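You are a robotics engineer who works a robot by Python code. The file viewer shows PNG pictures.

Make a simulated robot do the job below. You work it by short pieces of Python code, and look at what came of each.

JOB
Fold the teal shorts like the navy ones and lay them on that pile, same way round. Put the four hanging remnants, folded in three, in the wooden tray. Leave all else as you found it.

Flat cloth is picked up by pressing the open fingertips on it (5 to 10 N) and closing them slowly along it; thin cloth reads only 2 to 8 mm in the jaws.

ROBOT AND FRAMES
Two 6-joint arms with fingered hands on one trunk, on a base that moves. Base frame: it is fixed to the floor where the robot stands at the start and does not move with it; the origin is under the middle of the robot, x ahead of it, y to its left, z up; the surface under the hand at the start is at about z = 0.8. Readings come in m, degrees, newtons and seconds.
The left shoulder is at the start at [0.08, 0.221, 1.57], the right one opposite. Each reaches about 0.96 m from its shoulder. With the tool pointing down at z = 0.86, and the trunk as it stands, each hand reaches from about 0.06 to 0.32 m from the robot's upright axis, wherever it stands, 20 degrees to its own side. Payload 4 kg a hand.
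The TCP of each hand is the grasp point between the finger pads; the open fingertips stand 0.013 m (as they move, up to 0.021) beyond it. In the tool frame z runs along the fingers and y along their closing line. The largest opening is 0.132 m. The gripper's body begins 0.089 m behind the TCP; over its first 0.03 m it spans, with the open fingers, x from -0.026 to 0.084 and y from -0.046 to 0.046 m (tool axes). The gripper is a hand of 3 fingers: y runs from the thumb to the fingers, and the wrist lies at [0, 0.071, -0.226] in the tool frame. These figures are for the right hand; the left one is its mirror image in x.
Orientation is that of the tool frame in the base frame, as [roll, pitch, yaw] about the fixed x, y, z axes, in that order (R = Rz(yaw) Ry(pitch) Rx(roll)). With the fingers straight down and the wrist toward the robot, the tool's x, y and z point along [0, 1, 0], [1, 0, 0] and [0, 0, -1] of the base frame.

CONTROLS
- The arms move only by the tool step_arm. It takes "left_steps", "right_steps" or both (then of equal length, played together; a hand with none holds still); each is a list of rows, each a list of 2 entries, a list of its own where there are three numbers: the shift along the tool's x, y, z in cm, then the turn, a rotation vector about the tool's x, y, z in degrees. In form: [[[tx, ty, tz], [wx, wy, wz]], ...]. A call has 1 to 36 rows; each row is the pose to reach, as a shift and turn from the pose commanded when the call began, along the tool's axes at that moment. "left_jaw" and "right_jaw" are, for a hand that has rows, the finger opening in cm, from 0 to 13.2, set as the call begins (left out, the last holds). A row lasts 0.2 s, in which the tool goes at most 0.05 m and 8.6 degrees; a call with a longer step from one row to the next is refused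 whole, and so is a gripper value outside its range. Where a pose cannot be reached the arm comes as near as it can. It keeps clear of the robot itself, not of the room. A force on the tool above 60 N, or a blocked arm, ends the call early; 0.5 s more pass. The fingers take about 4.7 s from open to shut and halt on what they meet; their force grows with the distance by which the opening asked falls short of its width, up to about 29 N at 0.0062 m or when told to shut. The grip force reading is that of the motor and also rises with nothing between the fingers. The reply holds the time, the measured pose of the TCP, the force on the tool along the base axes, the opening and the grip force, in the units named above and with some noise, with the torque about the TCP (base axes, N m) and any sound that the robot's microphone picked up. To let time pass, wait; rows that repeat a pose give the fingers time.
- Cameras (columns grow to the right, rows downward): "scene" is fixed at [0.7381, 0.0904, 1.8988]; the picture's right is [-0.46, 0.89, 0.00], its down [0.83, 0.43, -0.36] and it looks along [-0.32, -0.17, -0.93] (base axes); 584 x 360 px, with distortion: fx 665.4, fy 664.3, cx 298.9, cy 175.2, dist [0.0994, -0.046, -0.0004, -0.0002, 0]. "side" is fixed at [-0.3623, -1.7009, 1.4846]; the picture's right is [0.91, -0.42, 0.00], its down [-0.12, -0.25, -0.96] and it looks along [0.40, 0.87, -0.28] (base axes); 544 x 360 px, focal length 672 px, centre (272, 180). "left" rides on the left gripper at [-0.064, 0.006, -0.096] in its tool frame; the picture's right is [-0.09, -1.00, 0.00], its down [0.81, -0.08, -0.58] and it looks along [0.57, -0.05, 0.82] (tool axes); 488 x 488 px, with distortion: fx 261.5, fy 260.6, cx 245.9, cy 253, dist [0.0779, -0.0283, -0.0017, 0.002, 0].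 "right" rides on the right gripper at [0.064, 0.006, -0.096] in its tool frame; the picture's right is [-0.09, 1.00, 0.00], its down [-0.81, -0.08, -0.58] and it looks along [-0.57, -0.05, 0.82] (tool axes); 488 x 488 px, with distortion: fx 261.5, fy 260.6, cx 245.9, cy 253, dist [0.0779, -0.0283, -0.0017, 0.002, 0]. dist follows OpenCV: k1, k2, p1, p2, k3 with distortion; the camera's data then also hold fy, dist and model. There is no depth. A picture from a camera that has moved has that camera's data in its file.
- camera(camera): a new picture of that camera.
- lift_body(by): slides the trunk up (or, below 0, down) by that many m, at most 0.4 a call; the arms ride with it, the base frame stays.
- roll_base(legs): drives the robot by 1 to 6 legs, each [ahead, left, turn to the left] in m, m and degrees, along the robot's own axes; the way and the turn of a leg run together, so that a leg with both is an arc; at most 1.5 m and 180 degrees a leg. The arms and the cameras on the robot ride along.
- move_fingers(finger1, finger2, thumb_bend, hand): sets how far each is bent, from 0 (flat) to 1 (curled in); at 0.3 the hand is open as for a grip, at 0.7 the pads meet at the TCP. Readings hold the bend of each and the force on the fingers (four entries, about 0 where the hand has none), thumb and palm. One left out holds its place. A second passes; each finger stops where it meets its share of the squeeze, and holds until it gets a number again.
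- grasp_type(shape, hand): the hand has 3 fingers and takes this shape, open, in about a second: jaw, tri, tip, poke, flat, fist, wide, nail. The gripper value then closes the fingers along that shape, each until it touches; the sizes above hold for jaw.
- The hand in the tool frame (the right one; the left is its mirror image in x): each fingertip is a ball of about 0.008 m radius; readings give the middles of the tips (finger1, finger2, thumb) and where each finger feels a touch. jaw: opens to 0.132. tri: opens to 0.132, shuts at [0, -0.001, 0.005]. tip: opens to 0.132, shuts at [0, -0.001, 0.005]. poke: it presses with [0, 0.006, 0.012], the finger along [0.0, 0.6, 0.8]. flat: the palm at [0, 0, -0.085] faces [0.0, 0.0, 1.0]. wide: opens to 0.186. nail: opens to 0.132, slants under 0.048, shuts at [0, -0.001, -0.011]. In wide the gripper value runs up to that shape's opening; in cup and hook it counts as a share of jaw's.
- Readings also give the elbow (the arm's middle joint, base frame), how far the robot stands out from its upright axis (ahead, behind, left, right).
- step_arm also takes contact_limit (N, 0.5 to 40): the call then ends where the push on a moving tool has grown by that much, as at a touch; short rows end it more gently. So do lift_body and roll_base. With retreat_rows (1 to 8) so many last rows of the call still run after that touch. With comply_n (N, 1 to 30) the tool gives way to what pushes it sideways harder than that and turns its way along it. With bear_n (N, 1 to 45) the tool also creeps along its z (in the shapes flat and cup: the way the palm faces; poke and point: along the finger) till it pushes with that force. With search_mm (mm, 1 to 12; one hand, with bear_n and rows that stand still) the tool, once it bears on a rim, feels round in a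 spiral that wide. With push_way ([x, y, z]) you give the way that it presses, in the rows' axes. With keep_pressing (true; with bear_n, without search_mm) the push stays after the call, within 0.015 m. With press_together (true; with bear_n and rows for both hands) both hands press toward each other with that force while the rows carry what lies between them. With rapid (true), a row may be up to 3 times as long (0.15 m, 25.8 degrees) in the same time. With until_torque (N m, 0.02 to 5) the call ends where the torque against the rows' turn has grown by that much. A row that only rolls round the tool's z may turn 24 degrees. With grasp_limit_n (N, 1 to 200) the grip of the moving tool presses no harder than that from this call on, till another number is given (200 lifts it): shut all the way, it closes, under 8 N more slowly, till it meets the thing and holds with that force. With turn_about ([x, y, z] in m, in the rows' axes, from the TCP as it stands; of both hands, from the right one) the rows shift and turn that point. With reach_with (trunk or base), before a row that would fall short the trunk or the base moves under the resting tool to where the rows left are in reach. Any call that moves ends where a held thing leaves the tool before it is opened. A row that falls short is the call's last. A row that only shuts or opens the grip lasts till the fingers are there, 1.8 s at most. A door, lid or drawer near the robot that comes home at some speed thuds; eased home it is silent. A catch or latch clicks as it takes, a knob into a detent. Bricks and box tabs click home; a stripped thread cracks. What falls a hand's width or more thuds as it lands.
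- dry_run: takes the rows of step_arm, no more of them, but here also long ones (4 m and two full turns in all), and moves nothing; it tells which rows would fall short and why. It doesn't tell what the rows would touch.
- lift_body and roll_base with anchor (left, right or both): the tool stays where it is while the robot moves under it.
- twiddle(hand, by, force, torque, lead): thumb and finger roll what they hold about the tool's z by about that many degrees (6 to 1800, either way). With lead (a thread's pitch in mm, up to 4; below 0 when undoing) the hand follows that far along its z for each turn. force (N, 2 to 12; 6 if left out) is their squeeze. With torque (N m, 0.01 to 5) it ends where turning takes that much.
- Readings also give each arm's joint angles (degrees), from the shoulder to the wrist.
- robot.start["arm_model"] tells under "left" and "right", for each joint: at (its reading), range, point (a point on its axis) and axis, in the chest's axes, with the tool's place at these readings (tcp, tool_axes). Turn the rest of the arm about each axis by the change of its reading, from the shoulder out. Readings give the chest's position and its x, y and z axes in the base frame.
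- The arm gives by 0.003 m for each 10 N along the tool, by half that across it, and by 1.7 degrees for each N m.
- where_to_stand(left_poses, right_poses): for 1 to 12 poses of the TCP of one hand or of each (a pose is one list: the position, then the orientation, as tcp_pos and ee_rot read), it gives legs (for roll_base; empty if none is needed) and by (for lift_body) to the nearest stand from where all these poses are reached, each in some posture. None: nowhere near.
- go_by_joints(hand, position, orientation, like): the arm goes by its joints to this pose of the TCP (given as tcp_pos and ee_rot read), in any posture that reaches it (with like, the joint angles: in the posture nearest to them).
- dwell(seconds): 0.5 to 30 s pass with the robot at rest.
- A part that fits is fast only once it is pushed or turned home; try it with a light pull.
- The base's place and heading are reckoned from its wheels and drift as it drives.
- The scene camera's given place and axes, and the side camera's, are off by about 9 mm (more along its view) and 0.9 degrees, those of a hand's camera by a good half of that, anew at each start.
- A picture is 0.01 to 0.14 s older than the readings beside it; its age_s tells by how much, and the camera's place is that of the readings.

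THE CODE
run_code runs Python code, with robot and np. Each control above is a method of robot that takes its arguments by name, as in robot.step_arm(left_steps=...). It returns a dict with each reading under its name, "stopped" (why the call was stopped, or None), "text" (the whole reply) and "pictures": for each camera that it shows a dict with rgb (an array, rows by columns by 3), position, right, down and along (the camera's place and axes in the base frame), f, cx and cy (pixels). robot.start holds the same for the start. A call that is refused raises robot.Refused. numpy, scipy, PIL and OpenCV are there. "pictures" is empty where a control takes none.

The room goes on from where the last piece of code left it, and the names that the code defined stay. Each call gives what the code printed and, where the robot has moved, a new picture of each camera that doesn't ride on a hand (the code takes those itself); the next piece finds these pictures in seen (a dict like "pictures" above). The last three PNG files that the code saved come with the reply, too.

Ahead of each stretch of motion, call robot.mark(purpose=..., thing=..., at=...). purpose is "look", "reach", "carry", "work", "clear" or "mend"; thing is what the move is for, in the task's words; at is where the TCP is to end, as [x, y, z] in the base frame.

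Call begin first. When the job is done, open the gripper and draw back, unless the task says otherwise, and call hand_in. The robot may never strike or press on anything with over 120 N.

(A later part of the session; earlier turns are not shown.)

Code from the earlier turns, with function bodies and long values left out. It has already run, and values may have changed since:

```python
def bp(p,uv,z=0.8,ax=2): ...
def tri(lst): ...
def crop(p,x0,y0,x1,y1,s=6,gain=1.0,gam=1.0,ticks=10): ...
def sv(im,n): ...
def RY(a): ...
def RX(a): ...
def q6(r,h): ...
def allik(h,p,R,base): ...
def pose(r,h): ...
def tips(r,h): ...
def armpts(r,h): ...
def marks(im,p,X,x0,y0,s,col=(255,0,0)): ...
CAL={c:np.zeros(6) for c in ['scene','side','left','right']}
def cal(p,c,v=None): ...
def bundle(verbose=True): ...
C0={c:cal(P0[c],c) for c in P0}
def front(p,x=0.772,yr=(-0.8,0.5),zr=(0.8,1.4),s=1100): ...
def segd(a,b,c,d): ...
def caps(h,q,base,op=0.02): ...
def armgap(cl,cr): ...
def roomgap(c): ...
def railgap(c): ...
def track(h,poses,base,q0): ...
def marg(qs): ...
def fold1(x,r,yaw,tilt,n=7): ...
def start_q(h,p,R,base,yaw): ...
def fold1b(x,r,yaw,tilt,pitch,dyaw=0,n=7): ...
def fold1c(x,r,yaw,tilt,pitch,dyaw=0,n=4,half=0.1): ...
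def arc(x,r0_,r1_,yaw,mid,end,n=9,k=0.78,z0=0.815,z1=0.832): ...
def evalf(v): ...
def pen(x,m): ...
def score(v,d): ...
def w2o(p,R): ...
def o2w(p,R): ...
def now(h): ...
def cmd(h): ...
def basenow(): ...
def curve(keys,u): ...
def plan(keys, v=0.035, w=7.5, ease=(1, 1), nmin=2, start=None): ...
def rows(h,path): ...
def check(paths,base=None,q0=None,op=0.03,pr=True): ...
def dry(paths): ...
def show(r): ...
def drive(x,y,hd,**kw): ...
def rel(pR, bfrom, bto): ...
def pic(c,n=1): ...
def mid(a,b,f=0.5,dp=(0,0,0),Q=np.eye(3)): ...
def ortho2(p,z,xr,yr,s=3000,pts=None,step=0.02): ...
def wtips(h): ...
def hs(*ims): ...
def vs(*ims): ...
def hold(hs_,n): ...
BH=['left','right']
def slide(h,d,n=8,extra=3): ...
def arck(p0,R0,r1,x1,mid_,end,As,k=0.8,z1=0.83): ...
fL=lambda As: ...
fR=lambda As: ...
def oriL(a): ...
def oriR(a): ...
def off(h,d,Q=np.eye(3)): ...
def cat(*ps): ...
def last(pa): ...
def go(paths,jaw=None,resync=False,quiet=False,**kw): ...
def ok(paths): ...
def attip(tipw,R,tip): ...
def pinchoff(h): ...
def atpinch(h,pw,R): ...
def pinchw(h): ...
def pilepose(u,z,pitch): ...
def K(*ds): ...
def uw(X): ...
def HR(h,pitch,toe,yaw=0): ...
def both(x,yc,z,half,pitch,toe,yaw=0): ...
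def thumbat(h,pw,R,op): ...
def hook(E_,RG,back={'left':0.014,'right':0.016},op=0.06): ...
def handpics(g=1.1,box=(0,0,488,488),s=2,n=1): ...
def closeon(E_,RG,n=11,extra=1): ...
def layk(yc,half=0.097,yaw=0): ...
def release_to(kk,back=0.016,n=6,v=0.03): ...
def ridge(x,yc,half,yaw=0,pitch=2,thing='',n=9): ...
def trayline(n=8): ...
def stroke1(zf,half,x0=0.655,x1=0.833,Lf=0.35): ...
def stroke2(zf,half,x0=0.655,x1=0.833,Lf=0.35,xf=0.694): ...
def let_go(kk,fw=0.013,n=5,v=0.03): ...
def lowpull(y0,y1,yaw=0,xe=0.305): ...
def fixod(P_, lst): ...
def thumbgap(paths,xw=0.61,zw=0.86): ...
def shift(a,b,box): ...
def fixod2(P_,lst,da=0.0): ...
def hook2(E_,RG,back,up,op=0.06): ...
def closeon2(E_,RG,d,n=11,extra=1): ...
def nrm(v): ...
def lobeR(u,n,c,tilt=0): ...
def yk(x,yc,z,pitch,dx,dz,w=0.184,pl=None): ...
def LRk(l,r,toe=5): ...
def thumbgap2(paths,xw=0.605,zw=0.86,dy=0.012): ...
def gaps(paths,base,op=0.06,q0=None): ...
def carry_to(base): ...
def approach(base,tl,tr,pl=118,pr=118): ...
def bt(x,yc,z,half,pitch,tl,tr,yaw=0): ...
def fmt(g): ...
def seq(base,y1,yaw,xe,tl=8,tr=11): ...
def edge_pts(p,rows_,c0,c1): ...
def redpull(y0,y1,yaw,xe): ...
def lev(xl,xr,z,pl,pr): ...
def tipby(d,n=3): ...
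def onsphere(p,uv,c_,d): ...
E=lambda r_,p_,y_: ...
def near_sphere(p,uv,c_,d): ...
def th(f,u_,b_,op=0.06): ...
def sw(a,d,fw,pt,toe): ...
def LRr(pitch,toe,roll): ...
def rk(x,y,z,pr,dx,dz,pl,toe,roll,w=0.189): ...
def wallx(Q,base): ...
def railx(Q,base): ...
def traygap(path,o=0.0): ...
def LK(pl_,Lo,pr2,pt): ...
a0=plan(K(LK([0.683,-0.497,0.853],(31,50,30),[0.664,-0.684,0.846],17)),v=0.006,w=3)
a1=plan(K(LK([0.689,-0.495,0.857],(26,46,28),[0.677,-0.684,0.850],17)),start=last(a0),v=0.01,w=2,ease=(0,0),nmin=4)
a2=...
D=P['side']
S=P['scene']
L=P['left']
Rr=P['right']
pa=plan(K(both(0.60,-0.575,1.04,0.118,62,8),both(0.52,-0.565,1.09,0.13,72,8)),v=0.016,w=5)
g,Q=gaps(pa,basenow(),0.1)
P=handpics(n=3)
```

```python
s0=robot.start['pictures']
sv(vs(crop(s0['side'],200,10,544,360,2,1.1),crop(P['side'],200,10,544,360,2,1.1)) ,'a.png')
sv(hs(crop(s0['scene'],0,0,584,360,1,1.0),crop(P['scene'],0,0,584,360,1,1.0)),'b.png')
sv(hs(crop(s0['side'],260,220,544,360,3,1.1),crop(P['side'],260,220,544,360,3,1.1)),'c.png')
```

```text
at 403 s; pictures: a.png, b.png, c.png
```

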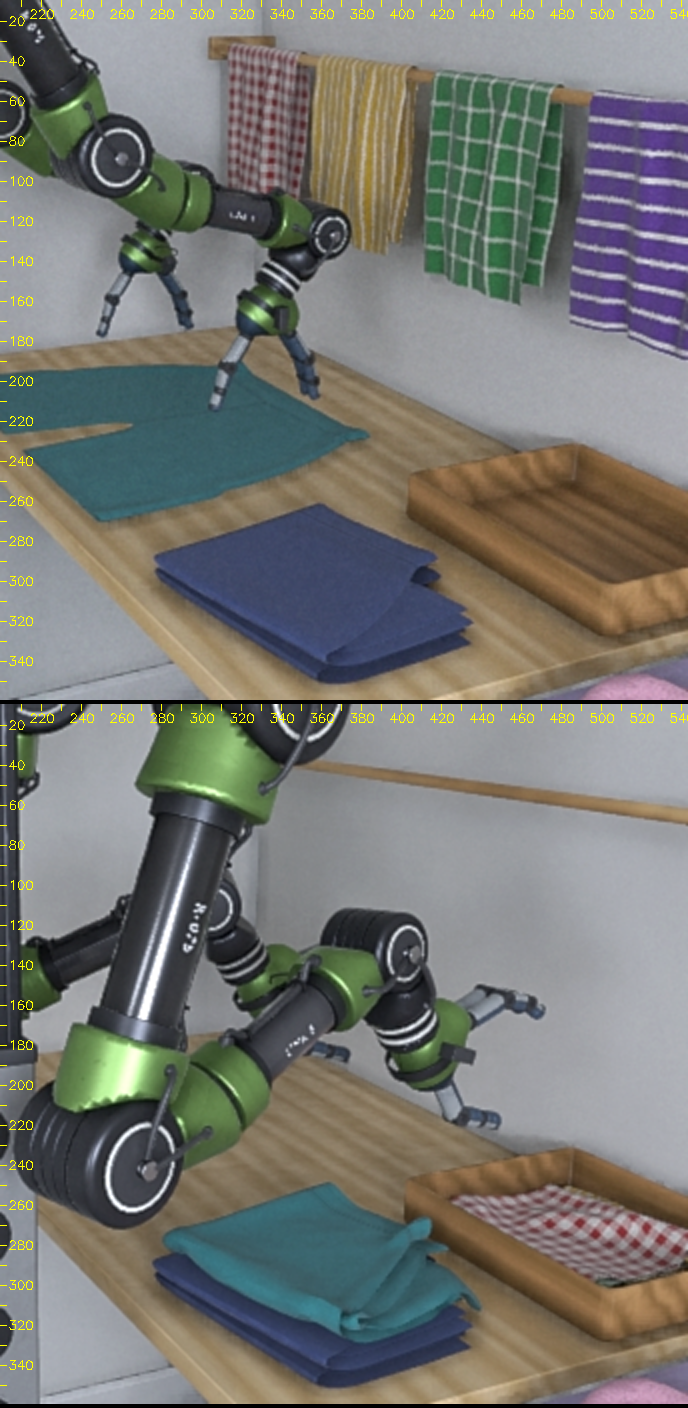

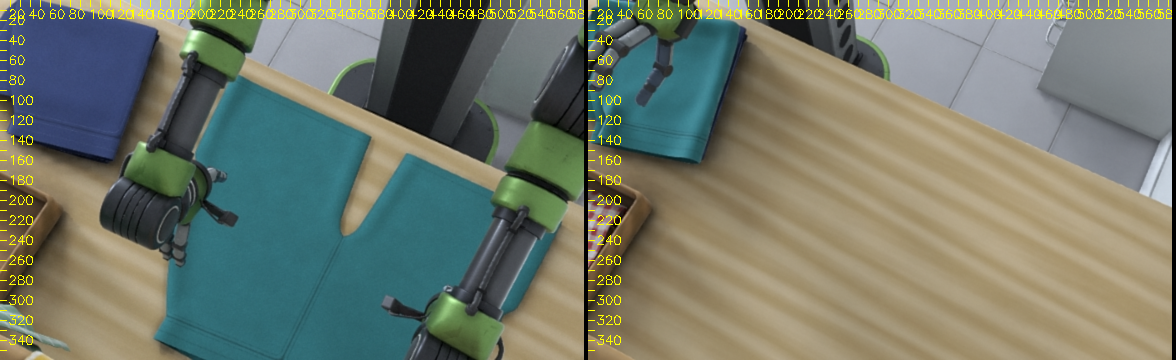

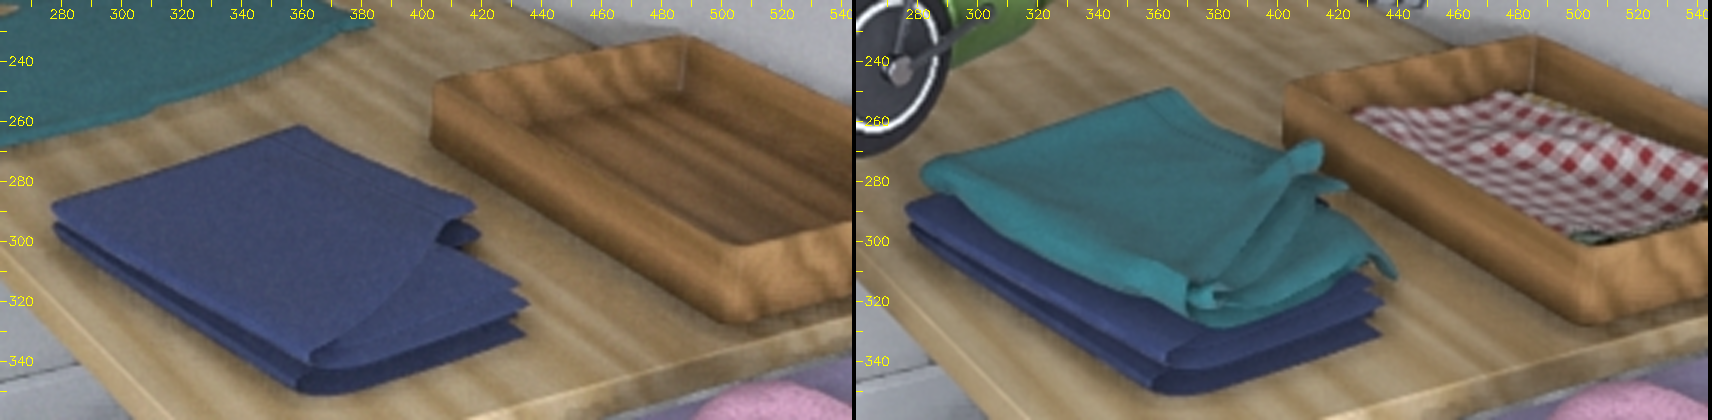

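Request:
hand_in()

```text
Handed in.
```

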